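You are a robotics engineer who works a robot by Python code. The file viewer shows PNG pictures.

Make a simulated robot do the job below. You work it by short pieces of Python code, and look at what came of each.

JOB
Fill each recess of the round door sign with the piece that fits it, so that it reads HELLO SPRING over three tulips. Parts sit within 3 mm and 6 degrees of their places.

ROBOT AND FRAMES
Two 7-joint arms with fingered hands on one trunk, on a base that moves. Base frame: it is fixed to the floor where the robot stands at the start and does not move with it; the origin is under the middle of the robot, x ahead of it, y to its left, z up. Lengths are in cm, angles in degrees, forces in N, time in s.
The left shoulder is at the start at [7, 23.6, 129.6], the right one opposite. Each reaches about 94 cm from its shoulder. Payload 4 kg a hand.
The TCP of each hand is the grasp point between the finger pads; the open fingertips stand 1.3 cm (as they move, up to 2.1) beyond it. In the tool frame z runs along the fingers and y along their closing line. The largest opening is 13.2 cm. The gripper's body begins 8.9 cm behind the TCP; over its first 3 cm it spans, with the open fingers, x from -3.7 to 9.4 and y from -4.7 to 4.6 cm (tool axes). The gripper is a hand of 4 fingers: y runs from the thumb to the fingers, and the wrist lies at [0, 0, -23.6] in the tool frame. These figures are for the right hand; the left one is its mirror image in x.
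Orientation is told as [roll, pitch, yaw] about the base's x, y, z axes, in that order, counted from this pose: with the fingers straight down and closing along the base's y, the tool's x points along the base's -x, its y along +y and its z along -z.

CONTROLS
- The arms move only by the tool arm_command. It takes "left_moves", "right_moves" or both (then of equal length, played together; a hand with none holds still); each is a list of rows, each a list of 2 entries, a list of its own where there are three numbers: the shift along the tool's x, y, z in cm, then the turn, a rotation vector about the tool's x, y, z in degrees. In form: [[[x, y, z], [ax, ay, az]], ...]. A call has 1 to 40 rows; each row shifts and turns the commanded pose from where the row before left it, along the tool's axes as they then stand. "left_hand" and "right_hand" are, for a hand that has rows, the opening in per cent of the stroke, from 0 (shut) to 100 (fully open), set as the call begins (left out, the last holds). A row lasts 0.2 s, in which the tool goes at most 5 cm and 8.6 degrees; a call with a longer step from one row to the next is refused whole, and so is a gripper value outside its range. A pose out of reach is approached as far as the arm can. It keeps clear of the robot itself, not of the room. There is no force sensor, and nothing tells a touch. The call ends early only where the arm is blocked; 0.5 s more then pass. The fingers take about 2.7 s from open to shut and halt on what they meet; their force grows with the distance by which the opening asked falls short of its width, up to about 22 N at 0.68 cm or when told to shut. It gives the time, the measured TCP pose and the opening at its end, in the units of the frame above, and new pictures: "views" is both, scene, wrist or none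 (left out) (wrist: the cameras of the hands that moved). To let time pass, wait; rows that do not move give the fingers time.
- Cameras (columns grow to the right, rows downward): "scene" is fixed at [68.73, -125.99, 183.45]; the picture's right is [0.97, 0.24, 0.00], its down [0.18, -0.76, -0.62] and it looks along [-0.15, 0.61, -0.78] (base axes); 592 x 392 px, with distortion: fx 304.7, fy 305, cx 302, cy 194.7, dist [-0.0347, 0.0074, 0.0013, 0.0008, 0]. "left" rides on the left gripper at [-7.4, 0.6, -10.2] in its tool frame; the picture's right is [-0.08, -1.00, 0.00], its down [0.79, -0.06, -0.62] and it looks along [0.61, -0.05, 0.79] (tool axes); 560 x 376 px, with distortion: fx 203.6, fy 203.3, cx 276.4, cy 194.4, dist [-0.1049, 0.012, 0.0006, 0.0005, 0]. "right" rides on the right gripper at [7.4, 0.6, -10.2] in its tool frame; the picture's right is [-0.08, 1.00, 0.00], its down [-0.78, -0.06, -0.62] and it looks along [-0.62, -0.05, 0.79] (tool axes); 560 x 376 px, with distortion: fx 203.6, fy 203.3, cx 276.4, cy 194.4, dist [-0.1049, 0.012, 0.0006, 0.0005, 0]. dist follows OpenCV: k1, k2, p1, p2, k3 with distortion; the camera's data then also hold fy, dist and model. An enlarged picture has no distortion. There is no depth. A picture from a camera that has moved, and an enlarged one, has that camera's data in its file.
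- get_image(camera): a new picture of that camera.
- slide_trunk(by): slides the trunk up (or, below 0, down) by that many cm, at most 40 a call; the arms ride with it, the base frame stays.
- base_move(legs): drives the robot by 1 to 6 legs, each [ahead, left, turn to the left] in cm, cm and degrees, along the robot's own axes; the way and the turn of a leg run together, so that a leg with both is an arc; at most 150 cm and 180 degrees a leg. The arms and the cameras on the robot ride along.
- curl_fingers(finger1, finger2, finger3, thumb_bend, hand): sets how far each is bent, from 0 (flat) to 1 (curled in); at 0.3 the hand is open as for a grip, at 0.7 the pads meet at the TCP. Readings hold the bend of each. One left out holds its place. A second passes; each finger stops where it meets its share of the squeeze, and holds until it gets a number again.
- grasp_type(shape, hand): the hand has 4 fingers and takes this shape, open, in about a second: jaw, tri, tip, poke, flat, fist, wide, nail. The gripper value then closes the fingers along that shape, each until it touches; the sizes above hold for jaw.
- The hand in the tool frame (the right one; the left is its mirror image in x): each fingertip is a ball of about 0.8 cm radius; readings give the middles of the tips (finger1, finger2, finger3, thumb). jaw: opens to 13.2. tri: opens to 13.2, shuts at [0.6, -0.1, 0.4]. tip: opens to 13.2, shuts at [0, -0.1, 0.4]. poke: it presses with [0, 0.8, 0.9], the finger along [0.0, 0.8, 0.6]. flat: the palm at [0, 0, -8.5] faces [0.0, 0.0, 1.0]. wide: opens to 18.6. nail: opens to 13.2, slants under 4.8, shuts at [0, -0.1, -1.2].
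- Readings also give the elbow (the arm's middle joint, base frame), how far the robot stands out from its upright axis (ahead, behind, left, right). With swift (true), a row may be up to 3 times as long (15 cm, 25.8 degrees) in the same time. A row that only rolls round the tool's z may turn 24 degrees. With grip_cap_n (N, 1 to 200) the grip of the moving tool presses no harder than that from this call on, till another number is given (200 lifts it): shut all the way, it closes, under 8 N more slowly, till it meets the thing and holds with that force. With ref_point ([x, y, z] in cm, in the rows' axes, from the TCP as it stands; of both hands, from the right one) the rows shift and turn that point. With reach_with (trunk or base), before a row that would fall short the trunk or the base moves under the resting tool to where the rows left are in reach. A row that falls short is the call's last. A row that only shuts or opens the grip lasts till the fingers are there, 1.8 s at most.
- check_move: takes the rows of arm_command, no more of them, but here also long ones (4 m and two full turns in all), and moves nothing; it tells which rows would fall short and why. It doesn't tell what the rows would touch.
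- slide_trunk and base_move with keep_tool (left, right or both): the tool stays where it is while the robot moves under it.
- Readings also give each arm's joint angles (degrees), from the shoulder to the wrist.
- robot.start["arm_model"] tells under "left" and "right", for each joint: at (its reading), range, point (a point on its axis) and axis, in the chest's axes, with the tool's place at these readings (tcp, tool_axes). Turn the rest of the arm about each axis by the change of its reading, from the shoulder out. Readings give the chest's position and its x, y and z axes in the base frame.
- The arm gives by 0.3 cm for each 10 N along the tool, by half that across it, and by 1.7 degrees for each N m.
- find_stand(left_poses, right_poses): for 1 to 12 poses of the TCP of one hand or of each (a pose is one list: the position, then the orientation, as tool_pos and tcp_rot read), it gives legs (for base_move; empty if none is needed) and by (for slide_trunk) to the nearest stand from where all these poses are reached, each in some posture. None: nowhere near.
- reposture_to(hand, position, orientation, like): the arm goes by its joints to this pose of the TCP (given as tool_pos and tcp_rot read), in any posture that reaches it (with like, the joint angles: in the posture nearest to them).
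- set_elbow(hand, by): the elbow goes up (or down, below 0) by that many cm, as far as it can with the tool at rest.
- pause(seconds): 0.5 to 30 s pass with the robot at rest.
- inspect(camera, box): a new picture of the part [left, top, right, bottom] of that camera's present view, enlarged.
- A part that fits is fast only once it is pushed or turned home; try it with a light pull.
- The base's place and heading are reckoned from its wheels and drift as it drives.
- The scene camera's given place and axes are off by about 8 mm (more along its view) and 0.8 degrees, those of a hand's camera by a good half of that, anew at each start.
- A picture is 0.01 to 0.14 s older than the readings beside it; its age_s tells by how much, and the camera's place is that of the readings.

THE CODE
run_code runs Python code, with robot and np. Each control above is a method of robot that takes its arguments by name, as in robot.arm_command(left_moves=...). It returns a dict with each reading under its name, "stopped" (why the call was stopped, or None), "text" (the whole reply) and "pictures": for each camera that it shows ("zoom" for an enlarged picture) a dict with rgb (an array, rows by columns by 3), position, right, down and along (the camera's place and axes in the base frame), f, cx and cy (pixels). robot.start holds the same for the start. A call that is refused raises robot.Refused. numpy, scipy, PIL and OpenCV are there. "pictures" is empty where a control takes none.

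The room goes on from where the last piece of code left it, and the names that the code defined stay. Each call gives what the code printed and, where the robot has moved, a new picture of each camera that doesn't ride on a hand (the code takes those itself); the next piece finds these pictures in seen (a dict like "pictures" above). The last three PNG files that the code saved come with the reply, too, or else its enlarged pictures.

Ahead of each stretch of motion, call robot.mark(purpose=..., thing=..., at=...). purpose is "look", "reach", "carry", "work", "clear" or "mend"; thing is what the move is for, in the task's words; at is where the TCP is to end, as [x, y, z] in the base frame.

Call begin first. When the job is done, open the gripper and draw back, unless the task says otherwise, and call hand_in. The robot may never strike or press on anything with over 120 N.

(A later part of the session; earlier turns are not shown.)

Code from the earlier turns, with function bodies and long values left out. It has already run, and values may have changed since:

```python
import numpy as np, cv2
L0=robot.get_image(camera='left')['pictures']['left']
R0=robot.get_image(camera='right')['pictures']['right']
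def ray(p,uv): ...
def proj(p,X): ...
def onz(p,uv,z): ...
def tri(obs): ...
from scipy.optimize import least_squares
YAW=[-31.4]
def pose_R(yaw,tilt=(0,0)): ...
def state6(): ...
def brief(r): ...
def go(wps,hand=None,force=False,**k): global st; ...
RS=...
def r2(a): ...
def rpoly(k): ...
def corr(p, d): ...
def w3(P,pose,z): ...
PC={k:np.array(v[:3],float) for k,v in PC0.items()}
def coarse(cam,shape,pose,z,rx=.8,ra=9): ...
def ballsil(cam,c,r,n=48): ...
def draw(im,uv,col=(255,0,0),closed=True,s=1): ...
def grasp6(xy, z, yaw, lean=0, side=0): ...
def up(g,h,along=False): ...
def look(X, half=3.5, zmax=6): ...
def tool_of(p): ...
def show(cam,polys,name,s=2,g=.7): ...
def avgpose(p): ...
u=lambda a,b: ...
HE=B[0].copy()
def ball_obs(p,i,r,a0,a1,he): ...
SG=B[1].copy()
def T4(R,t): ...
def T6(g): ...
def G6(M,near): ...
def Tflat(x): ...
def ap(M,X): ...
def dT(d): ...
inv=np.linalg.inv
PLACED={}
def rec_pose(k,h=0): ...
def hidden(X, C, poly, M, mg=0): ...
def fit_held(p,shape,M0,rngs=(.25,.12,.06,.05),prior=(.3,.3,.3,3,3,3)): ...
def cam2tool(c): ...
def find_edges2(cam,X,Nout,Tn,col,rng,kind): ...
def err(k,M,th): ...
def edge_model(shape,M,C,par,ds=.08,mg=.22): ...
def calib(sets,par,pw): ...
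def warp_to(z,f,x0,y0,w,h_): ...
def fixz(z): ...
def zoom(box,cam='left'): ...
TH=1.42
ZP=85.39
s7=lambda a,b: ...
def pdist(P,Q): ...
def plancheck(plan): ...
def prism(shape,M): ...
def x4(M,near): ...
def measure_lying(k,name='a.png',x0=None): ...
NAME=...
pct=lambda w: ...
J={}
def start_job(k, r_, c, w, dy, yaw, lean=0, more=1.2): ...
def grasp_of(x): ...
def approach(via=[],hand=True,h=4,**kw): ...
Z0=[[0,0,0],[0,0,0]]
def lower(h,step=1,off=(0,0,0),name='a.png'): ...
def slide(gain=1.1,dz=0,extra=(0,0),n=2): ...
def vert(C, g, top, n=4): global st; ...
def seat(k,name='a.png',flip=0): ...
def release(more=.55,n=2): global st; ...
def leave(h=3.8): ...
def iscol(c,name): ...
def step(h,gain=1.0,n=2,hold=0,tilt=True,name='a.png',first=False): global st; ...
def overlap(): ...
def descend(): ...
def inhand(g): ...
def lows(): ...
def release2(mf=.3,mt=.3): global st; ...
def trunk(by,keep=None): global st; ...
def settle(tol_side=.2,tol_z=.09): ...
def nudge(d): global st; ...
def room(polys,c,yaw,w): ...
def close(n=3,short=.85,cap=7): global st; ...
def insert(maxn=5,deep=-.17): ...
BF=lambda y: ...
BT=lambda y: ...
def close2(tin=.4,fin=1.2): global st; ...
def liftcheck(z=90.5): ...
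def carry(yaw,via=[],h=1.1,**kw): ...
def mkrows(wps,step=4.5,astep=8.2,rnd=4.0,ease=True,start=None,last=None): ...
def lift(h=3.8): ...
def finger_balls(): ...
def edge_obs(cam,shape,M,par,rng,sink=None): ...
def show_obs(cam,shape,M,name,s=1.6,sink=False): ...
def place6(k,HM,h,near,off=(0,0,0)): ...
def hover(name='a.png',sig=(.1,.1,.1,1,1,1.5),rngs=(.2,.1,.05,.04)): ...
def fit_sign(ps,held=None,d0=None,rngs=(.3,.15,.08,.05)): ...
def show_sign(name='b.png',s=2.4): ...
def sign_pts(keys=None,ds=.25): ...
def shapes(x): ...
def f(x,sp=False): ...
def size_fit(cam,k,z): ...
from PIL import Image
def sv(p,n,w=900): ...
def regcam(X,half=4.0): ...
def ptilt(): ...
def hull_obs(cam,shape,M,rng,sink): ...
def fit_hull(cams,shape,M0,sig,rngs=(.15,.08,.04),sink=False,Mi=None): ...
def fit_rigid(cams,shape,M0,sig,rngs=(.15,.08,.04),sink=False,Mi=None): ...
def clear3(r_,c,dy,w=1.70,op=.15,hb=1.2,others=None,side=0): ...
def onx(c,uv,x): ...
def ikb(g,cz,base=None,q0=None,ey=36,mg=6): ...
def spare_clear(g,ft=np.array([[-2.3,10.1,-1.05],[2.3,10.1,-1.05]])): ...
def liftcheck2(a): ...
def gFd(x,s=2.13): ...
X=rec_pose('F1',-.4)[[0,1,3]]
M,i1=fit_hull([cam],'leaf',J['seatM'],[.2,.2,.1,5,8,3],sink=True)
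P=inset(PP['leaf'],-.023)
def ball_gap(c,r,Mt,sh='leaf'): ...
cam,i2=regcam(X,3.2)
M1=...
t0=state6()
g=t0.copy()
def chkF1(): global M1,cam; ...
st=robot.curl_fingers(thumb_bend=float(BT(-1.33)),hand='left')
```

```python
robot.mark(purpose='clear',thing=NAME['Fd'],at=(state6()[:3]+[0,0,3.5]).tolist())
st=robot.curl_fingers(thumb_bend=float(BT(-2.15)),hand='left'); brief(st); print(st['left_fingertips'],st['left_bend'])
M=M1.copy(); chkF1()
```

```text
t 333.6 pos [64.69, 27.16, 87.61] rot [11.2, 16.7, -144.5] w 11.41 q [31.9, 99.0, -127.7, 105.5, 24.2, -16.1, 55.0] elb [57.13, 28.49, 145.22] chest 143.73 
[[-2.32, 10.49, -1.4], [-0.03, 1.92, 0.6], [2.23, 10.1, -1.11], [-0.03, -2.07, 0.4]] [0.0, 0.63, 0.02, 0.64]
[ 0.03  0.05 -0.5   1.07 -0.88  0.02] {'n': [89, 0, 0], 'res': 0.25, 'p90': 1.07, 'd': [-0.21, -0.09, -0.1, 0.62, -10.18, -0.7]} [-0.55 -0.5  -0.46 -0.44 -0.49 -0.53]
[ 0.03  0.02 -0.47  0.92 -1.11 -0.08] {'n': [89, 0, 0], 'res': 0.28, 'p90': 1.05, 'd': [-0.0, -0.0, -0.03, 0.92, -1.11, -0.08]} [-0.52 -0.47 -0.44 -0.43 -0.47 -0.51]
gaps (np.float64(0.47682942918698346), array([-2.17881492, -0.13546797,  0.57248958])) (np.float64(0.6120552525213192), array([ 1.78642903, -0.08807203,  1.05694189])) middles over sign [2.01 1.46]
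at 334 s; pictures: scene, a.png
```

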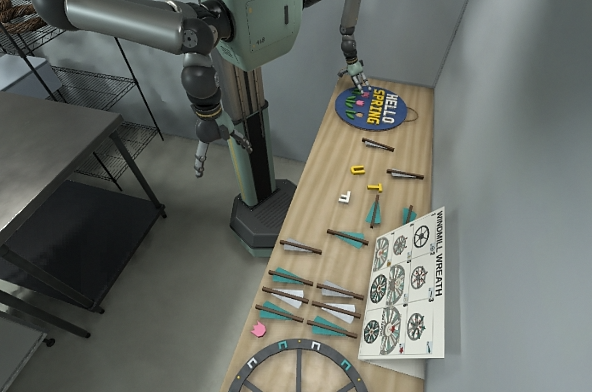

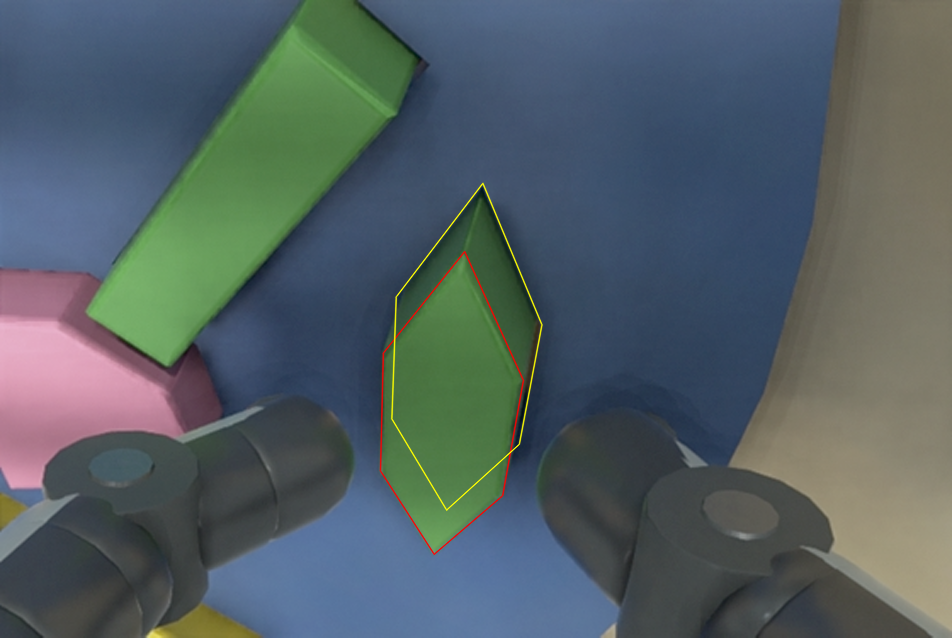

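```python
PLACED['F1']=True
zs=zoom([190,150,330,300],'scene'); a=np.asarray(zs['rgb']).astype(np.float32); a=(255*(a/255)**.6).astype(np.uint8).copy()
def ring(z,r,c=(24.09,-19.21)):
    t=np.linspace(0,2*np.pi,90); return proj(zs,np.c_[c[0]+r*np.cos(t),c[1]+r*np.sin(t),0*t+z])
S=2; a=cv2.resize(a,None,fx=S,fy=S,interpolation=cv2.INTER_CUBIC)
for z,col in((0,(255,0,0)),(15,(0,255,0))):
    cv2.polylines(a,[(ring(z,28.8)*S).astype(np.int32)],True,col,1)
Image.fromarray(a).save('a.png'); print(st['stands out'],st['robot x, y, heading'])
for nm in('L0','R0','L1'):
    d=globals()[nm]; print(nm,np.round(d['position'],1),np.round(d['along'],2))
Image.fromarray(np.hstack([cv2.resize((255*(np.asarray(d['rgb'])/255.)**.6).astype(np.uint8),None,fx=1.3,fy=1.3) for d in(L0,R0)])).save('b.png')
p=robot.get_image(camera='right')['pictures']['right']; pR=p
Image.fromarray((255*(np.asarray(p['rgb'])/255.)**.6).astype(np.uint8)).resize((1120,752),Image.LANCZOS).save('c.png')
```

```text
[43.3, 28.8, 64.4, 62.5] [24.09, -19.21, -31.5]
L0 [ 56.   -0.5 122. ] [-0.62 -0.05 -0.79]
R0 [ 30.5 -40.7 121. ] [ 0.61 -0.05 -0.79]
L1 [ 71.2 -48.9 129. ] [-0.55  0.28 -0.78]
at 334 s; pictures: a.png, b.png, c.png
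```

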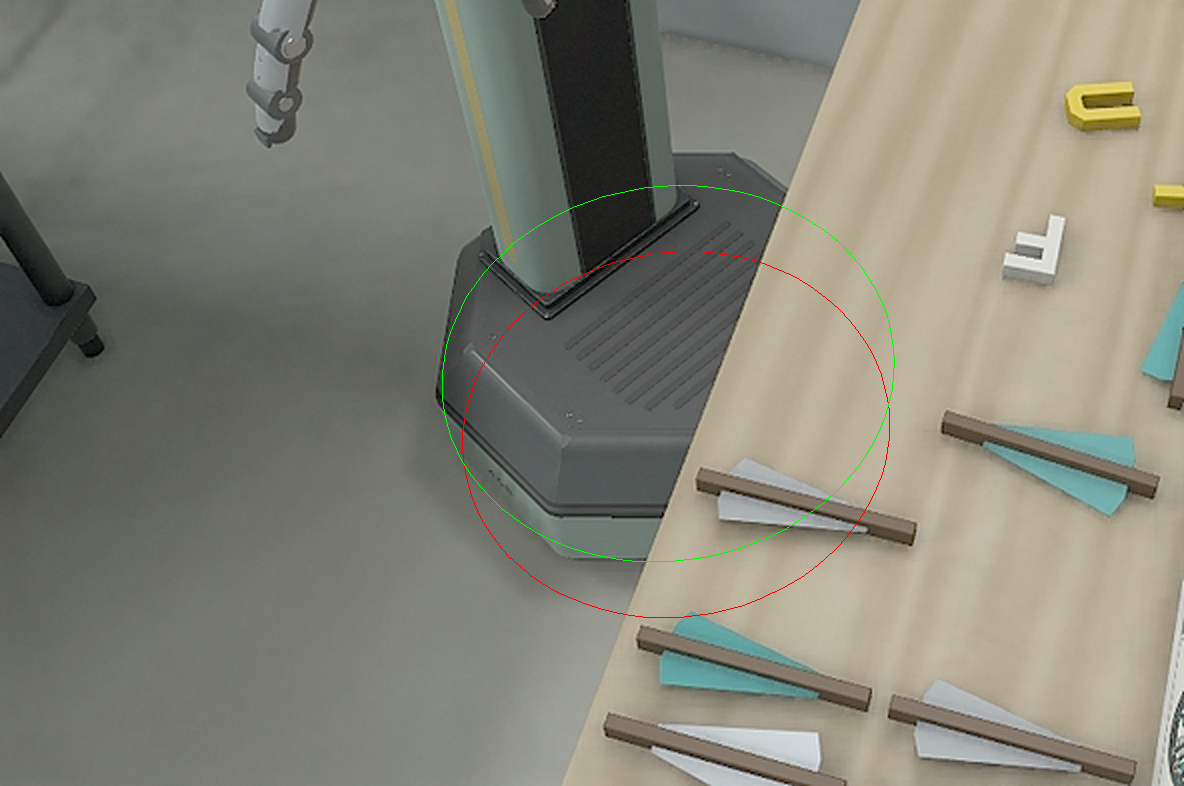

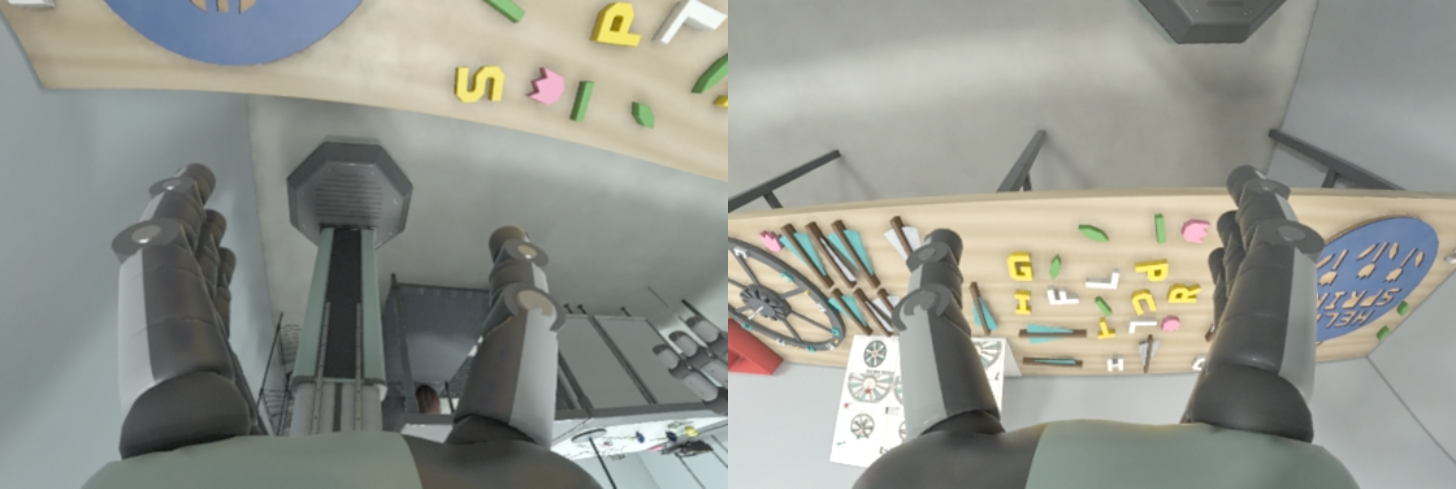

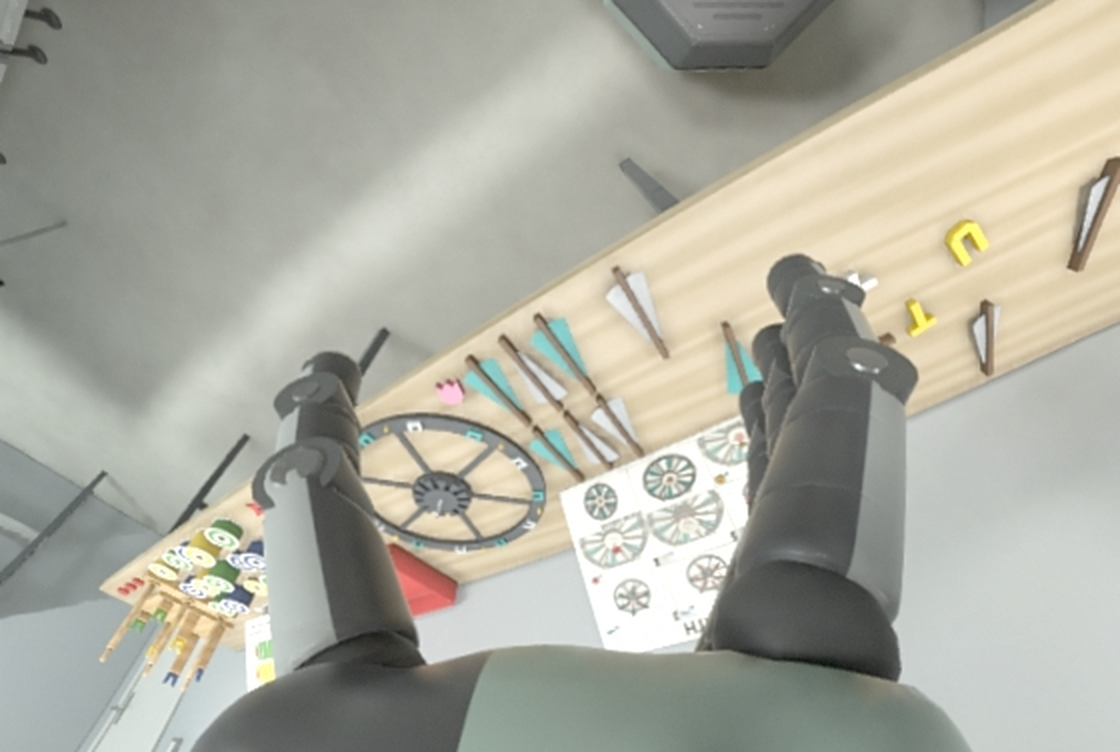

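```python
for nm,uv,zz in [('leg foot',(621,163),0),('leg foot2',(630,158),0),('leg up',(660,212),25),('base c1',(672,69),(5,10,15)),('base c2',(768,68),(5,10,15)),('base side',(604,0),(5,10)),('Tc',(450,391),85.2)]:
    print(nm,[onz(pR,np.array(uv)/2-.25,z).round(1).tolist() for z in np.atleast_1d(zz)])
print('R0 leg',onz(R0,np.array([1042-728,131])/1.3,0).round(1),'front',onz(R0,np.array([[1178-728,43],[1245-728,43]])/1.3,10).round(1))
print('tri',tri([(pR,np.array([450,391])/2-.25),(zs,proj(zs,np.array([[49.95,-104.2,85.2]]))[0])]))
gT=grasp6([50,-104],85.4,-19.5); gP=grasp6([68.3,5.7],86.8,177.5,4)
for base in[(20,-60,-31.5),(20,-64,-31.5),(20,-60,-42),(20,-64,-42),(20,-60,-55),(20,-64,-55)]:
  for cz in(143,135):
    o=[]
    for g,q0 in((gT,[68,-2,-100,62,-67,-16,-60]),(up(gT,5),[68,-2,-100,62,-67,-16,-60]),(gP,[45,110,-112,51,-27,29,0]),(up(gP,4),[45,110,-112,51,-27,29,0])):
        q,e,el=ikb(g,cz,base,q0); o.append((q.astype(int).tolist(),e))
    print(base,cz,o[0],o[1][1],o[2],o[3][1])
```

```text
leg foot [[[55.8, -64.2, 0.0]]]
leg foot2 [[[56.1, -61.3, 0.0]]]
leg up [[[66.8, -63.0, 25.0]]]
base c1 [[[42.2, -41.0, 5.0]], [[41.7, -42.1, 10.0]], [[41.1, -43.2, 15.0]]]
base c2 [[[55.9, -18.8, 5.0]], [[54.8, -20.8, 10.0]], [[53.8, -22.8, 15.0]]]
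base side [[[19.3, -47.6, 5.0]], [[19.6, -48.4, 10.0]]]
Tc [[[50.8, -105.4, 85.2]]]
R0 leg [[ 56.2 -62.5   0. ]] front [[27.3 -8.9 10. ]
 [27.4 15.4 10. ]]
tri (array([  50.19609554, -104.49434775,   86.51276553]), [0.019508354986831653, 0.05197601899025073])
(20, -60, -31.5) 143 ([41, -17, -57, 44, -58, -60, -146], 5.36) 4.99 ([27, 89, -123, 56, 11, 30, 36], 0.0) 0.0
(20, -60, -31.5) 135 ([63, -17, -84, 50, -76, -28, -108], 4.73) 4.37 ([52, 106, -120, 68, -22, 29, 9], 0.0) 0.0
(20, -64, -31.5) 143 ([42, -17, -57, 43, -64, -61, -140], 2.71) 2.32 ([-7, 82, -96, 39, 20, 38, 43], 0.0) 0.0
(20, -64, -31.5) 135 ([66, -17, -90, 52, -78, -22, -102], 2.07) 1.77 ([56, 102, -131, 57, -16, 37, 11], 0.0) 0.0
(20, -60, -42) 143 ([41, -17, -40, 37, -53, -71, -155], 0.66) 0.46 ([-35, 77, -91, 39, 44, 26, 65], 0.0) 0.0
(20, -60, -42) 135 ([69, -17, -90, 40, -78, -18, -103], 0.1) 0.0 ([75, 118, -141, 61, -26, 32, 1], 0.0) 0.0
(20, -64, -42) 143 ([69, -14, -113, 48, -64, -4, -92], 0.0) 0.0 ([-48, 67, -51, 23, 21, 47, 41], 0.0) 1.22
(20, -64, -42) 135 ([76, -9, -105, 61, -73, -7, -86], 0.0) 0.0 ([113, 117, -141, 25, -63, 25, -42], 0.15) 0.0
(20, -60, -55) 143 ([70, -2, -109, 54, -63, -6, -87], 0.0) 0.0 ([119, 132, -141, 18, -56, 22, -46], 1.95) 0.76
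(20, -60, -55) 135 ([76, 3, -102, 66, -73, -7, -81], 0.0) 0.0 ([98, 132, -141, 36, -51, 33, -29], 0.0) 0.0
(20, -64, -55) 143 ([69, 6, -108, 67, -64, -11, -83], 0.0) 0.0 ([117, 133, -141, 18, -53, 22, -46], 4.46) 3.27
(20, -64, -55) 135 ([75, 10, -102, 78, -73, -11, -76], 0.0) 0.0 ([104, 130, -141, 22, -56, 33, -40], 2.23) 1.31
at 334 s; pictures: none, as the robot has not moved
```

```python
for base in[(20,-72,-31.5),(19.5,-76,-31.5),(19.5,-80,-31.5)]:
    print(base,[ikb(g,143.5,base,[68,-2,-100,62,-67,-16,-60]) for g in(gT,up(gT,5))])
for base in[(20,-52,-31.5),(20,-46,-31.5),(20,-40,-31.5)]:
    print(base,[ikb(g,143.5,base,[50,100,-116,90,-20,0,15],ey=60) for g in(gP,up(gP,4))])
```

```text
(20, -72, -31.5) [(array([  68.,  -13., -113.,   61.,  -64.,  -11.,  -92.]), 0.0, array([ 58., -80., 130.])), (array([  72.,  -11., -108.,   69.,  -70.,  -11.,  -88.]), 0.0, array([ 60., -80., 132.]))]
(19.5, -76, -31.5) [(array([  68.,   -6., -113.,   72.,  -64.,  -15.,  -89.]), 0.0, array([ 61., -81., 130.])), (array([  72.,   -4., -108.,   80.,  -71.,  -15.,  -84.]), 0.0, array([ 62., -81., 132.]))]
(19.5, -80, -31.5) [(array([  68.,    0., -113.,   82.,  -64.,  -19.,  -86.]), 0.0, array([ 63., -82., 129.])), (array([  71.,    2., -108.,   89.,  -71.,  -18.,  -81.]), 0.0, array([ 65., -82., 132.]))]
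(20, -52, -31.5) [(array([  47.,   96., -125.,   75.,  -10.,   17.,   22.]), 0.0, array([ 54.,  -4., 143.])), (array([  50.,  104., -118.,   81.,  -19.,   16.,   16.]), 0.0, array([ 52.,  -3., 146.]))]
(20, -46, -31.5) [(array([  50.,   99., -120.,   86.,  -17.,    8.,   21.]), 0.0, array([ 54.,   2., 144.])), (array([  51.,  105., -114.,   91.,  -24.,    7.,   18.]), 0.0, array([ 51.,   3., 147.]))]
(20, -40, -31.5) [(array([  51.,   99., -116.,   95.,  -21.,   -0.,   24.]), 0.0, array([ 54.,   8., 144.])), (array([  52.,  105., -111.,  100.,  -28.,   -1.,   22.]), 0.0, array([ 51.,   9., 146.]))]
at 334 s; pictures: none, as the robot has not moved
```

```python
lift(4.2)
# reference for the wheels' drift: a picture of the hand and of the sign before the drive
camF1,_=regcam(X,3.4)
robot.mark(purpose='reach',thing=NAME.get('Tc',NAME['Ta']),at=[50,-104.2,85.8])
def drive(x,y):
    global st
    b=st['robot x, y, heading']; d=r2(-b[2])@(np.array([x,y])-b[:2]); print('leg',d.round(1))
    st=robot.base_move(legs=[[float(d[0]),float(d[1]),0.]]); YAW[0]=state6()[3]; brief(st); print(st['stopped'],st['robot x, y, heading'])
drive(19.3,-77)
```

```text
t 334.7 pos [64.8, 27.12, 91.94] rot [11.0, 16.8, -144.6] w 11.44 q [31.2, 107.5, -123.1, 112.1, 19.8, -14.5, 52.1] elb [54.96, 28.96, 149.74] chest 143.73 
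leg [ 26.1 -51.8]
t 338.4 pos [60.62, -29.58, 91.96] rot [10.9, 16.9, -145.4] w 11.44 q [31.1, 107.5, -123.0, 112.0, 19.8, -14.4, 51.6] elb [50.66, -27.49, 149.61] chest 143.79 
None [19.3, -75.86, -31.9]
at 338 s; pictures: scene, 1203_zoom.png, 1205_zoom.png
```

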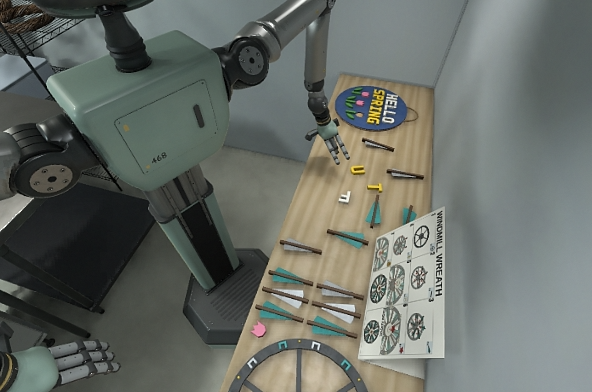

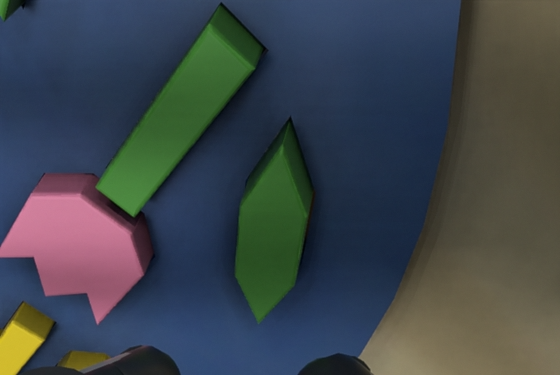

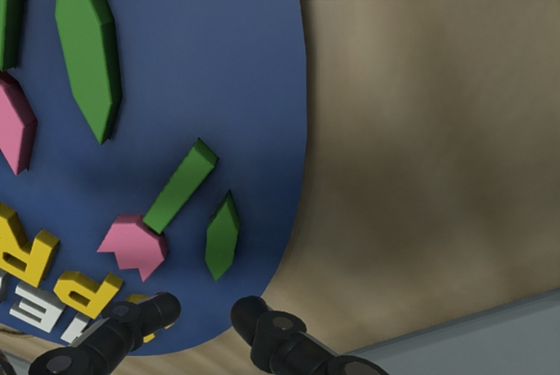

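```python
NAME['Tc']=NAME['Ta']; PC['Tc']=np.array([50.2,-104.5,160.5]); HG=1.45
start_job('Tc','T3',(0,-.1),3.58,180,-19.5,more=1.0); J['side']=-2
g=grasp_of(np.r_[PC['Tc'],ZP]); robot.mark(purpose='reach',thing=NAME['Tc'],at=g[:3].tolist()); print(YAW,g.round(1))
go([[65,-62,92,105,0,0],up(g,4.6)],hand=pct(4.58),rnd=14)
p=look(np.r_[PC['Tc'][:2],ZP],5); cam=corr(p,HE); x,sc=coarse(cam,'tulip',PC['Tc'],ZP,rx=2.0,ra=9); print(x,sc); PC['Tc']=x
J['x'],J['T'],J['i']=measure_lying('Tc'); print('move',(grasp_of(J['x'])-J['T']).round(2),'bend',st['left_bend'])
p=robot.get_image(camera='left')['pictures']['left']; Image.fromarray(p['rgb']).resize((1120,752),Image.LANCZOS).save('b.png'); pL=p
```

```text
[np.float64(212.97591460061193)] [  50.3 -104.5   85.9  -19.5    1.9   -0.7]
t 345.9 pos [50.16, -104.49, 90.44] rot [2.1, -0.2, -19.3] w 4.46 q [73.9, -6.3, -111.4, 77.8, -69.5, -11.8, -82.2] elb [61.74, -82.25, 133.14] chest 143.67 
[  51.07787569 -105.76563592  159.        ] 3.4686321688404558
piece Tc [  51.03 -105.64  161.05   85.32] {'n': [112, 39, 15], 'res': 0.21, 'p90': 0.93, 'd': [-0.0, 0.0, -0.07, -0.0, -0.0, -0.06]} tool [  50.2  -104.52   90.48  -19.27    1.82   -0.85]
move [ 0.93 -1.14 -4.69  0.32  0.07  0.2 ] bend [0.0, 0.56, 0.02, 0.56]
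at 346 s; pictures: scene, a.png, b.png
```

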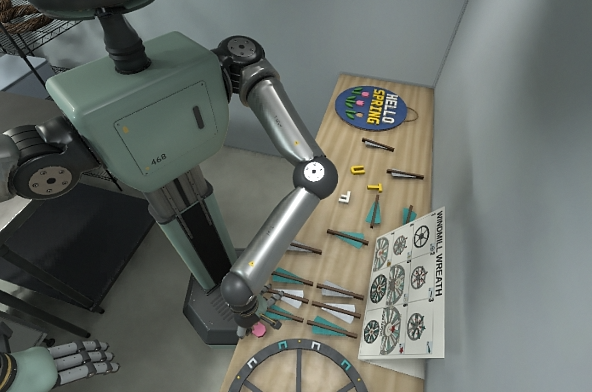

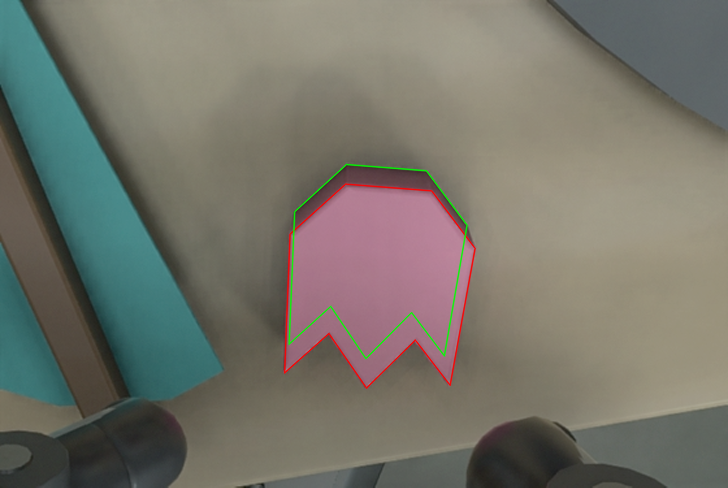

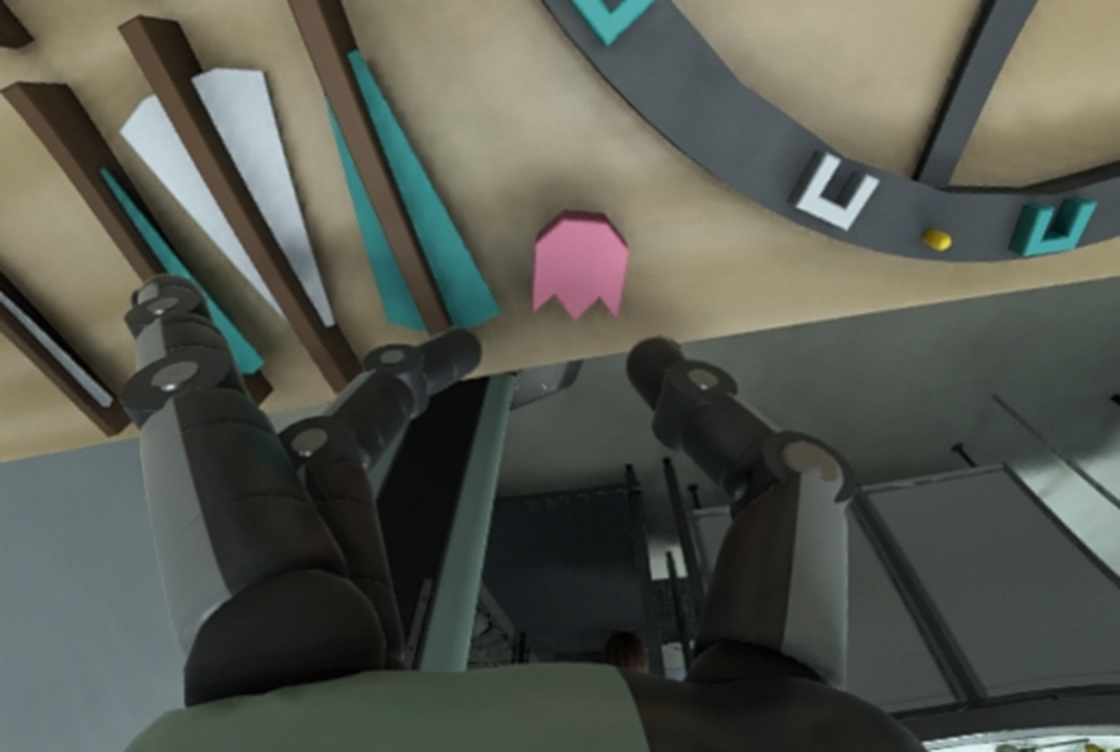

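```python
c=corr(pL,HE)
S_=seen['scene']; C0=np.array(S_['position'])
off=J['x'][:2]-np.array([49.95,-104.2])
def tri2(uv,px):
    # px: pixel in the earlier top view of the scene picture (z 85.39, 36 px/cm)
    P0=np.array([64-px[1]/36,-90-px[0]/36,85.39]); v1=P0-C0; v1/=np.linalg.norm(v1); o1=C0+np.r_[off,-.07]
    v2=ray(c,np.array(uv)/2-.25)[0]; o2=c['position']; t=np.linalg.lstsq(np.c_[v1,-v2],o2-o1,rcond=None)[0]
    a,b=o1+v1*t[0],o2+v2*t[1]; return ((a+b)/2).round(2),round(float(np.linalg.norm(a-b)),2)
pts={'vane corner':((499,313),(380,540)),'vane narrow':((355,51),(327,178)),'white wide':((263,70),(188,146)),'white narrow':((333,325),(94,499)),'white wide2':((217,68),(137,123)),'stick end':((166,15),(97,50)),'tip':((577,320),(484,583)),'tipL':((533,316),(425,555))}
R_={k:tri2(*v) for k,v in pts.items()}
for k,v in R_.items(): print(k,v)
g=grasp_of(J['x']); print(ap(T6(g),np.array(st['left_fingertips'])).round(2))
A,B=R_['vane corner'][0],R_['vane narrow'][0]; E_=A+(B-A)*np.linspace(0,1,200)[:,None]
for cb,r in finger_balls()[:4]: print(np.round(cb,1),round(r,2),(np.linalg.norm(E_-ap(T6(g),cb[None])[0],axis=1).min()-r).round(2))
```

```text
vane corner (array([  50.08, -101.95,   85.27]), 0.07)
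vane narrow (array([  60.15, -100.57,   85.44]), 0.03)
white wide (array([ 61.03, -96.44,  84.22]), 0.3)
white narrow (array([ 51.12, -93.73,  84.43]), 0.15)
white wide2 (array([ 61.68, -95.1 ,  84.63]), 0.19)
stick end (array([ 63.77, -94.  ,  84.43]), 0.41)
tip (array([  48.92, -104.96,   85.31]), 0.16)
tipL (array([  49.71, -103.32,   85.55]), 0.03)
[[  56.67  -96.71   87.39]
 [  52.16 -102.81   85.3 ]
 [  52.29  -95.43   87.26]
 [  50.13 -108.62   85.28]]
[-0.   3.   0.6] 0.86 0.28
[-0.   3.5  0.1] 0.9 0.0
[-0.   4.  -0.4] 1.0 0.1
[-0.   4.4 -0.9] 1.3 0.28
at 346 s; pictures: none, as the robot has not moved
```

```python
J['c']=(0,-.3); HG=1.47
def gTc(x):
    g=grasp_of(x); g[:3]-=pose_R(g[3],g[4:])[:,1]*.22; return g
g=gTc(J['x'])
print([(np.linalg.norm(E_-ap(T6(g),cb[None])[0],axis=1).min()-r).round(2) for cb,r in finger_balls()[:4]])
go([up(g,2.0),g],start=J['T'],step=2,rnd=1.0)
T0=J['T'].copy(); c_hi=c
J['x'],J['T'],J['i']=measure_lying(J['k'],'b.png',J['x']); print('left to go',(gTc(J['x'])-J['T']).round(2))
p=look(np.r_[52,-102.5,85.3],4); sv(p,'a.png')
```

```text
[np.float64(0.56), np.float64(0.25), np.float64(0.23), np.float64(0.31)]
t 347.1 pos [51.24, -106.11, 85.8] rot [1.9, 0.3, -19.2] w 4.46 q [69.5, -10.0, -115.1, 65.1, -64.3, -9.6, -89.9] elb [59.5, -83.35, 130.46] chest 143.67 
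piece Tc [  50.99 -105.63  161.31   85.33] {'n': [112, 20, 39], 'res': 0.22, 'p90': 0.8, 'd': [-0.0, -0.0, -0.06, 0.01, -0.0, 0.09]} tool [  51.3  -105.96   85.78  -19.21    1.92   -0.39]
left to go [-0.1   0.04  0.03  0.52 -0.02 -0.25]
at 347 s; pictures: scene, b.png, a.png
```

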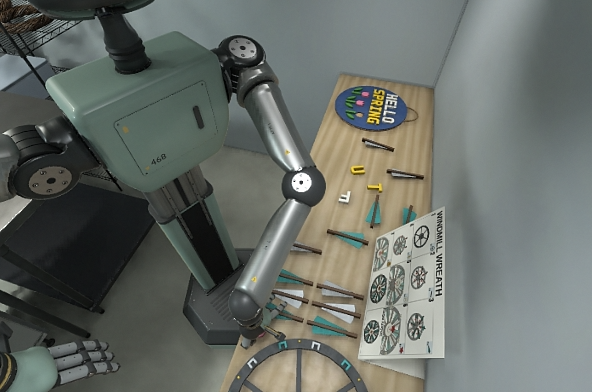

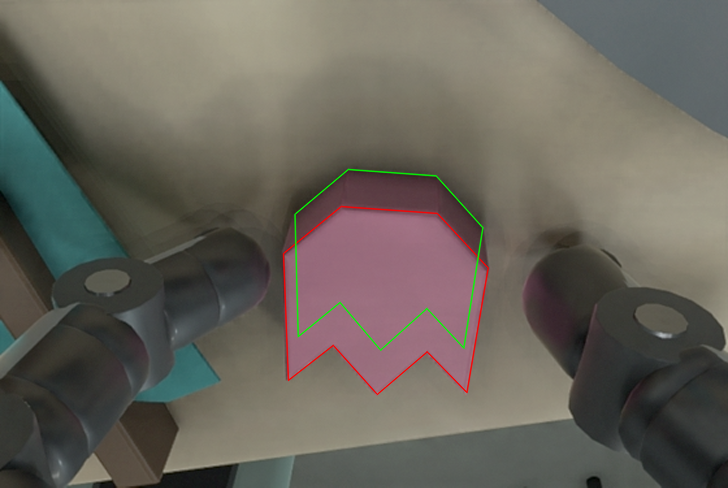

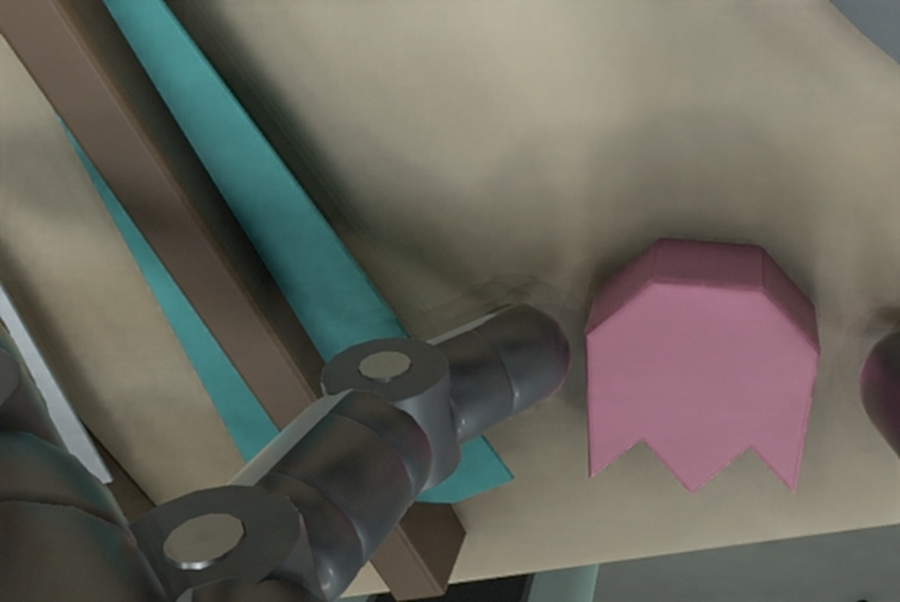

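```python
close2()
robot.mark(purpose='carry',thing=NAME['Tc'],at=place6('T3',J['HM'],-.2,177)[:3].tolist())
a=state6(); a[2]=90.7; a[0]+=1.0
liftcheck2(a)
```

```text
t 348.4 pos [51.2, -106.07, 85.82] rot [1.9, 0.3, -19.2] w 11.54 q [69.5, -9.9, -115.1, 65.4, -64.3, -9.7, -89.7] elb [59.72, -83.35, 130.59] chest 143.67 
[[-0.05, 2.78, 0.71], [0.02, -2.12, 0.41]]
in hand {'n': [85, 7, 39], 'res': 0.28, 'p90': 0.71, 'd': [0.12, -0.06, -0.02, 0.1, -0.04, 0.08]} ball middles over foot [1.27 1.41] gap 3.16 [0.0, 0.58, 0.02, 0.63]
t 349.6 pos [52.13, -105.9, 90.78] rot [1.9, 0.2, -19.1] w 11.26 q [74.6, -6.9, -111.3, 73.2, -68.9, -9.0, -86.1] elb [61.63, -82.65, 133.57] chest 143.67 
lifted {'n': [85, 39, 27], 'res': 0.29, 'p90': 1.09, 'd': [0.29, -0.02, 0.13, 0.41, 2.79, -0.57]}
tilt of piece about its u, v [0.4 2.8] ball middles over foot [1.23 1.27]
at 350 s; pictures: scene, b.png
```

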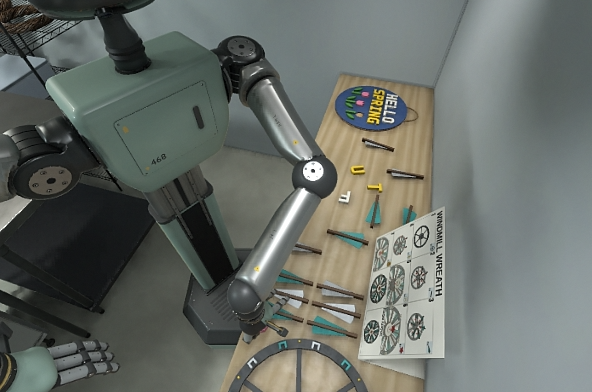

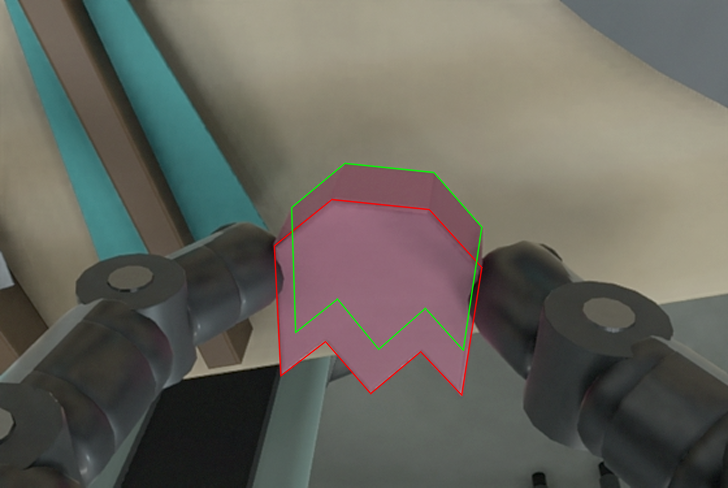

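```python
drive(19.6,-49)
J['tilt']=(4.5,0)
g=place6('T3',J['HM'],2.6,177); print(g.round(2)); b=g.copy(); b[2]=90.8
go([[63,-36,90.8,75,0,0],b,g],rnd=10 if False else 6)
p=robot.get_image(camera='left')['pictures']['left']; Image.fromarray(p['rgb']).resize((1120,752),Image.LANCZOS).save('b.png'); pL=p
Xh=(T6(state6())@J['HM'])[:3,3]; p2=look(Xh-[0,0,3],10); cam=corr(p2,HE)
show(cam,[(w3(rpoly(r_),SG,SG[3]),(255,255,0)) for r_ in RS],'a.png',1.7)
```

```text
leg [-13.9  23. ]
t 352.1 pos [52.48, -78.6, 90.8] rot [1.8, 0.2, -18.9] w 11.26 q [74.5, -7.0, -111.3, 72.8, -68.9, -8.9, -86.3] elb [62.07, -55.43, 133.55] chest 143.66 
None [19.49, -49.15, -31.3]
[ 67.95   6.34  89.73 177.28  -4.88  -4.05]
t 358.8 pos [67.95, 6.3, 89.7] rot [4.4, 4.1, 177.7] w 11.25 q [65.6, 103.5, -130.4, 79.1, -21.5, 18.8, 13.1] elb [50.19, 0.12, 144.02] chest 143.44
at 359 s; pictures: scene, b.png, a.png
```

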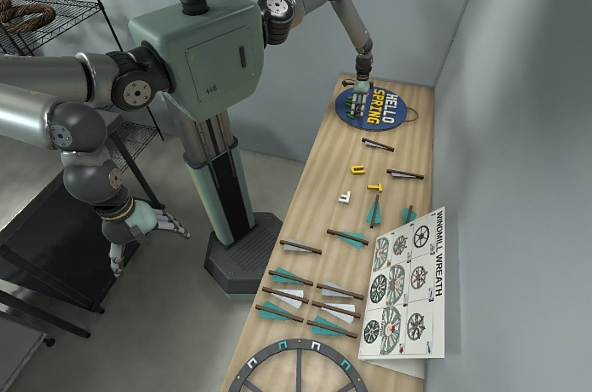

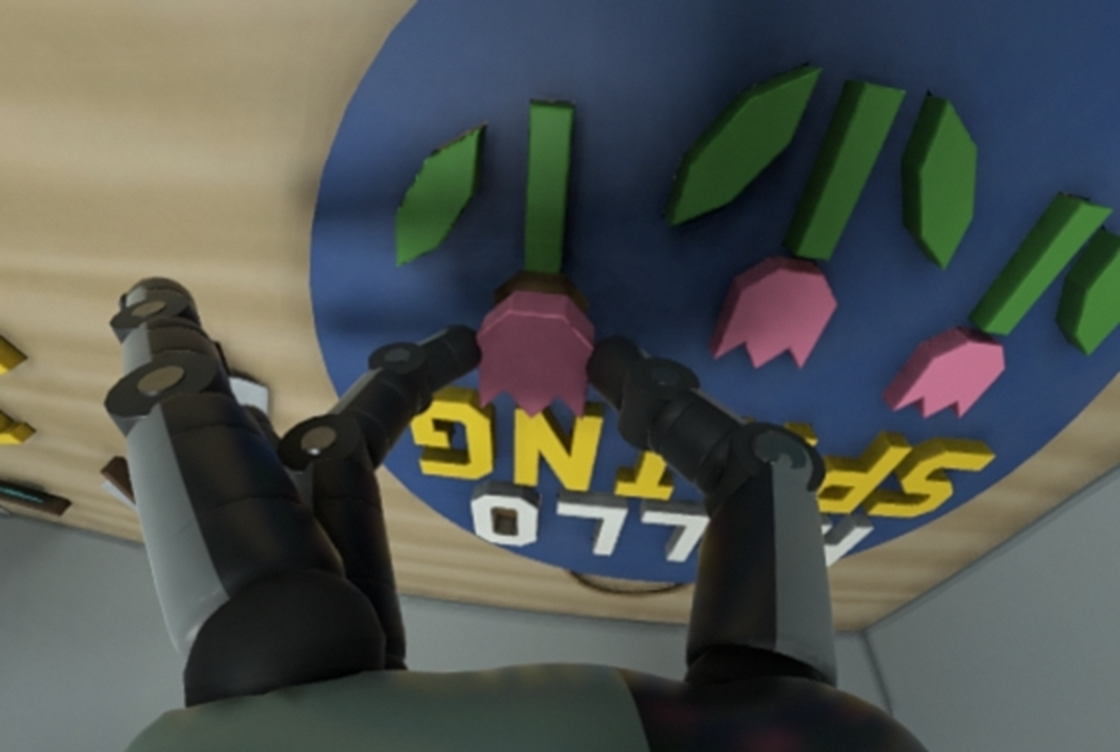

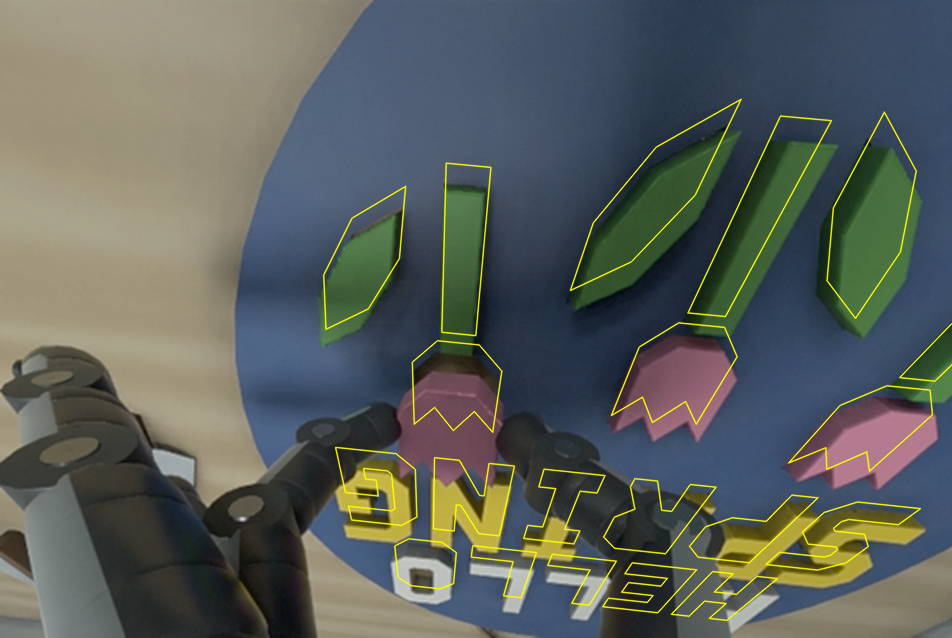

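```python
SG0=SG.copy()
ov=np.array([(468,165),(405,187),(741,100),(884,113)])/1.7; ac=np.array([(468,184),(401,210),(739,130),(884,143)])/1.7
A_=onz(cam,ov,SG[3])[:,:2]; B_=onz(cam,ac,SG[3])[:,:2]; print((B_-A_).round(2))
s=least_squares(lambda x:(((A_-SG[:2])@r2(x[2]).T+SG[:2]+x[:2])-B_).ravel(),np.zeros(3)); print(s.x)
SG[:3]=SG0[:3]+s.x*[1,1,.5]
for it in range(3):
    p1=look(Xh-[2,0,3],5); d,i2=fit_sign([p1,p2],(J['sh'],J['HM'])); c0=corr(p2,HE); c1=corr(c0,d); print(i2)
    # fold the camera correction into the sign's place
    D=cam2tool(c0)@inv(cam2tool(c1)); Pq=np.r_[rec_pose('T3')[:2],SG[3]]; q=ap(D,Pq[None])[0]; da=np.degrees(np.arctan2(D[1,0],D[0,0]))
    SG[:2]=q[:2]+r2(da)@(SG[:2]-Pq[:2]); SG[2]+=da; print(SG.round(2),'dz',(q[2]-SG[3]).round(2))
e=hover(sig=(.15,.15,.15,2,2,2),rngs=(.3,.15,.08,.04))
show(c1,[(w3(rpoly(r_),SG,SG[3]),(255,255,0)) for r_ in RS],'b.png',1.7)
```

```text
[[ 0.45  0.01]
 [ 0.6  -0.18]
 [ 0.58  0.24]
 [ 0.58  0.43]]
[ 0.59331215 -0.00123159 -0.56630999]
{'n': [166, 663], 'res': [0.18, 0.12], 'd': [0.13, 0.06, 0.05, -0.08, -0.11, 0.19]}
[73.79 14.22 -2.6  85.43] dz -0.0
{'n': [176, 665], 'res': [0.19, 0.12], 'd': [-0.01, -0.02, -0.0, -0.09, 0.03, 0.03]}
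[73.79 14.22 -2.6  85.43] dz -0.0
{'n': [168, 664], 'res': [0.18, 0.12], 'd': [-0.01, -0.03, -0.01, -0.09, 0.02, 0.04]}
[73.79 14.22 -2.6  85.43] dz -0.0
 held {'n': [84, 39, 39], 'res': 0.26, 'p90': 0.54, 'd': [0.01, 0.0, -0.03, -0.76, 0.39, -0.08]} 
 sign {'n': [126, 636], 'res': [0.11, 0.1], 'd': [-0.0, -0.03, -0.01, -0.1, 0.02, 0.0]}
 FOOT u,v,h [-0.2   -0.497  2.463] tilts,turn [3.55 0.72 0.19] foot low/high [2.34 2.61] tips over sign [5.38 2.89 5.43 2.78]
at 359 s; pictures: a.png, b.png
```

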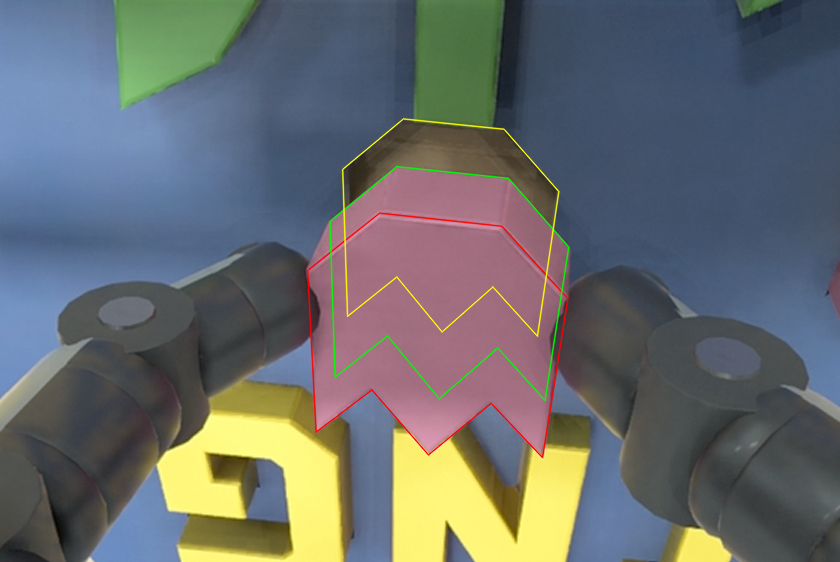

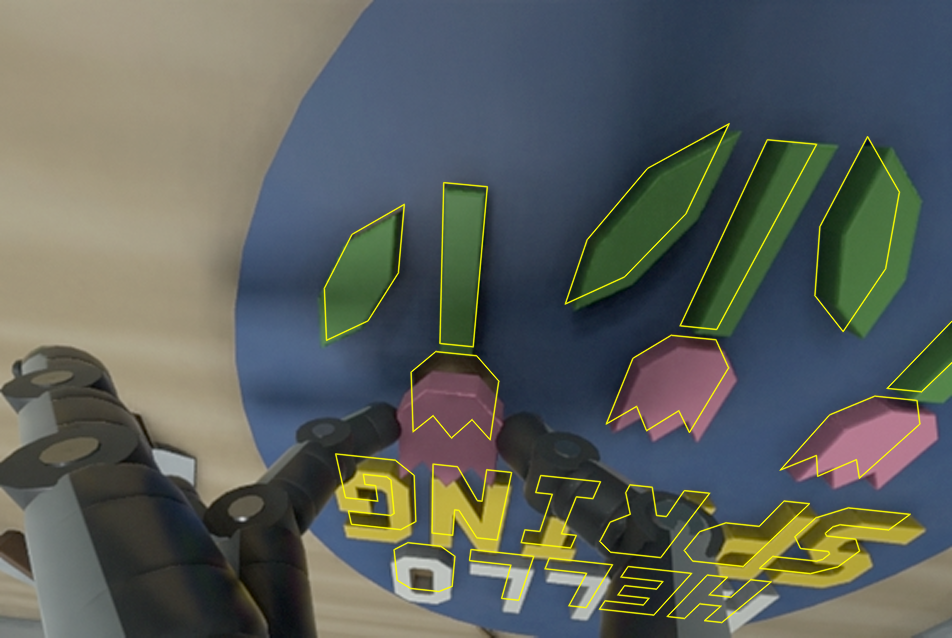

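```python
J['tilt']=(4.6,.4)
e=step(.42,gain=.85,n=2,first=True,hold=1)
```

```text
t 359.9 pos [68.46, 6.19, 87.58] rot [5.1, 5.3, 177.2] w 11.25 q [61.5, 98.2, -135.1, 75.9, -10.3, 20.6, 19.2] elb [52.75, -0.85, 143.29] chest 143.87 
 held {'n': [84, 27, 39], 'res': 0.26, 'p90': 0.62, 'd': [0.01, 0.01, -0.02, 0.03, 0.25, 0.13]} 
 sign {'n': [128, 662], 'res': [0.2, 0.13], 'd': [0.05, 0.04, 0.09, -0.04, 0.01, -0.06]}
 FOOT u,v,h [-0.025 -0.024  0.449] tilts,turn [ 4.75  0.25 -0.15] foot low/high [0.29 0.63] tips over sign [3.45 0.92 3.59 0.75]
 cmd [ 0.39  -0.178 -2.055 -0.236 -0.378 -1.013] did [ 0.421 -0.165 -2.009 -0.521 -0.791 -1.086] worst overlap -0.036
at 360 s; pictures: scene, a.png
```

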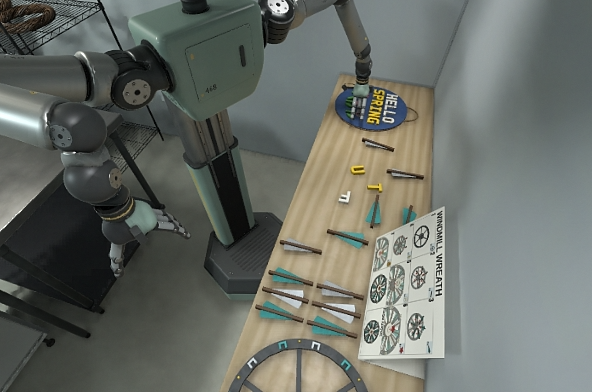

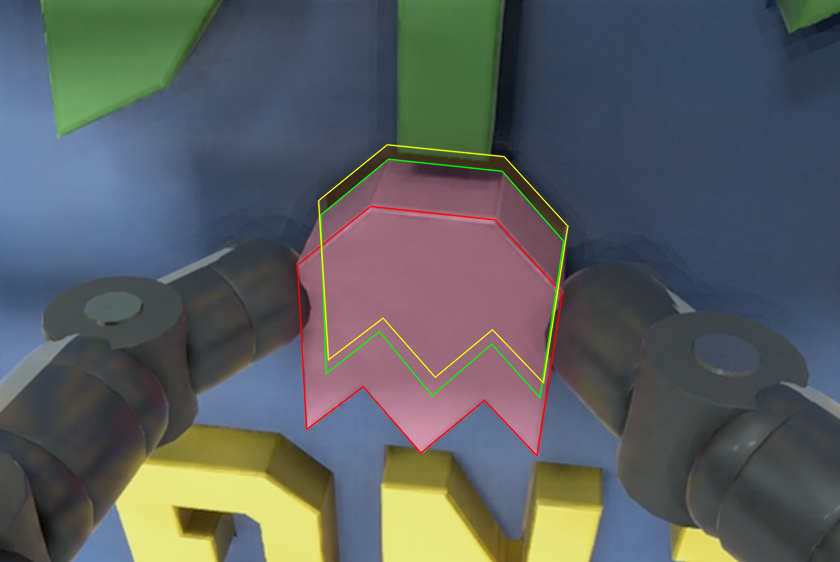

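```python
e=step(.02,gain=.9,n=1,hold=1,tilt=False)
if overlap()<-.015 and lows()[0]<-.07: release2(.3,.3)
```

```text
t 360.5 pos [68.47, 6.09, 87.38] rot [5.1, 5.2, 177.6] w 11.26 q [61.6, 97.4, -136.2, 75.5, -9.2, 20.5, 20.6] elb [52.98, -0.91, 142.8] chest 143.87 
 held {'n': [84, 22, 27], 'res': 0.22, 'p90': 0.59, 'd': [-0.0, -0.0, -0.0, 0.13, -0.01, -0.03]} 
 sign {'n': [123, 570], 'res': [0.17, 0.14], 'd': [-0.02, -0.05, -0.01, -0.01, -0.07, -0.06]}
 FOOT u,v,h [ 0.054 -0.006  0.058] tilts,turn [4.77 0.25 0.39] foot low/high [-0.1   0.24] tips over sign [3.07 0.53 3.2  0.36]
 cmd [ 0.019 -0.025 -0.429  0.145  0.013 -0.014] did [ 0.011 -0.087 -0.388  0.569  0.036  0.048] worst overlap -0.013
at 360 s; pictures: scene, a.png
```

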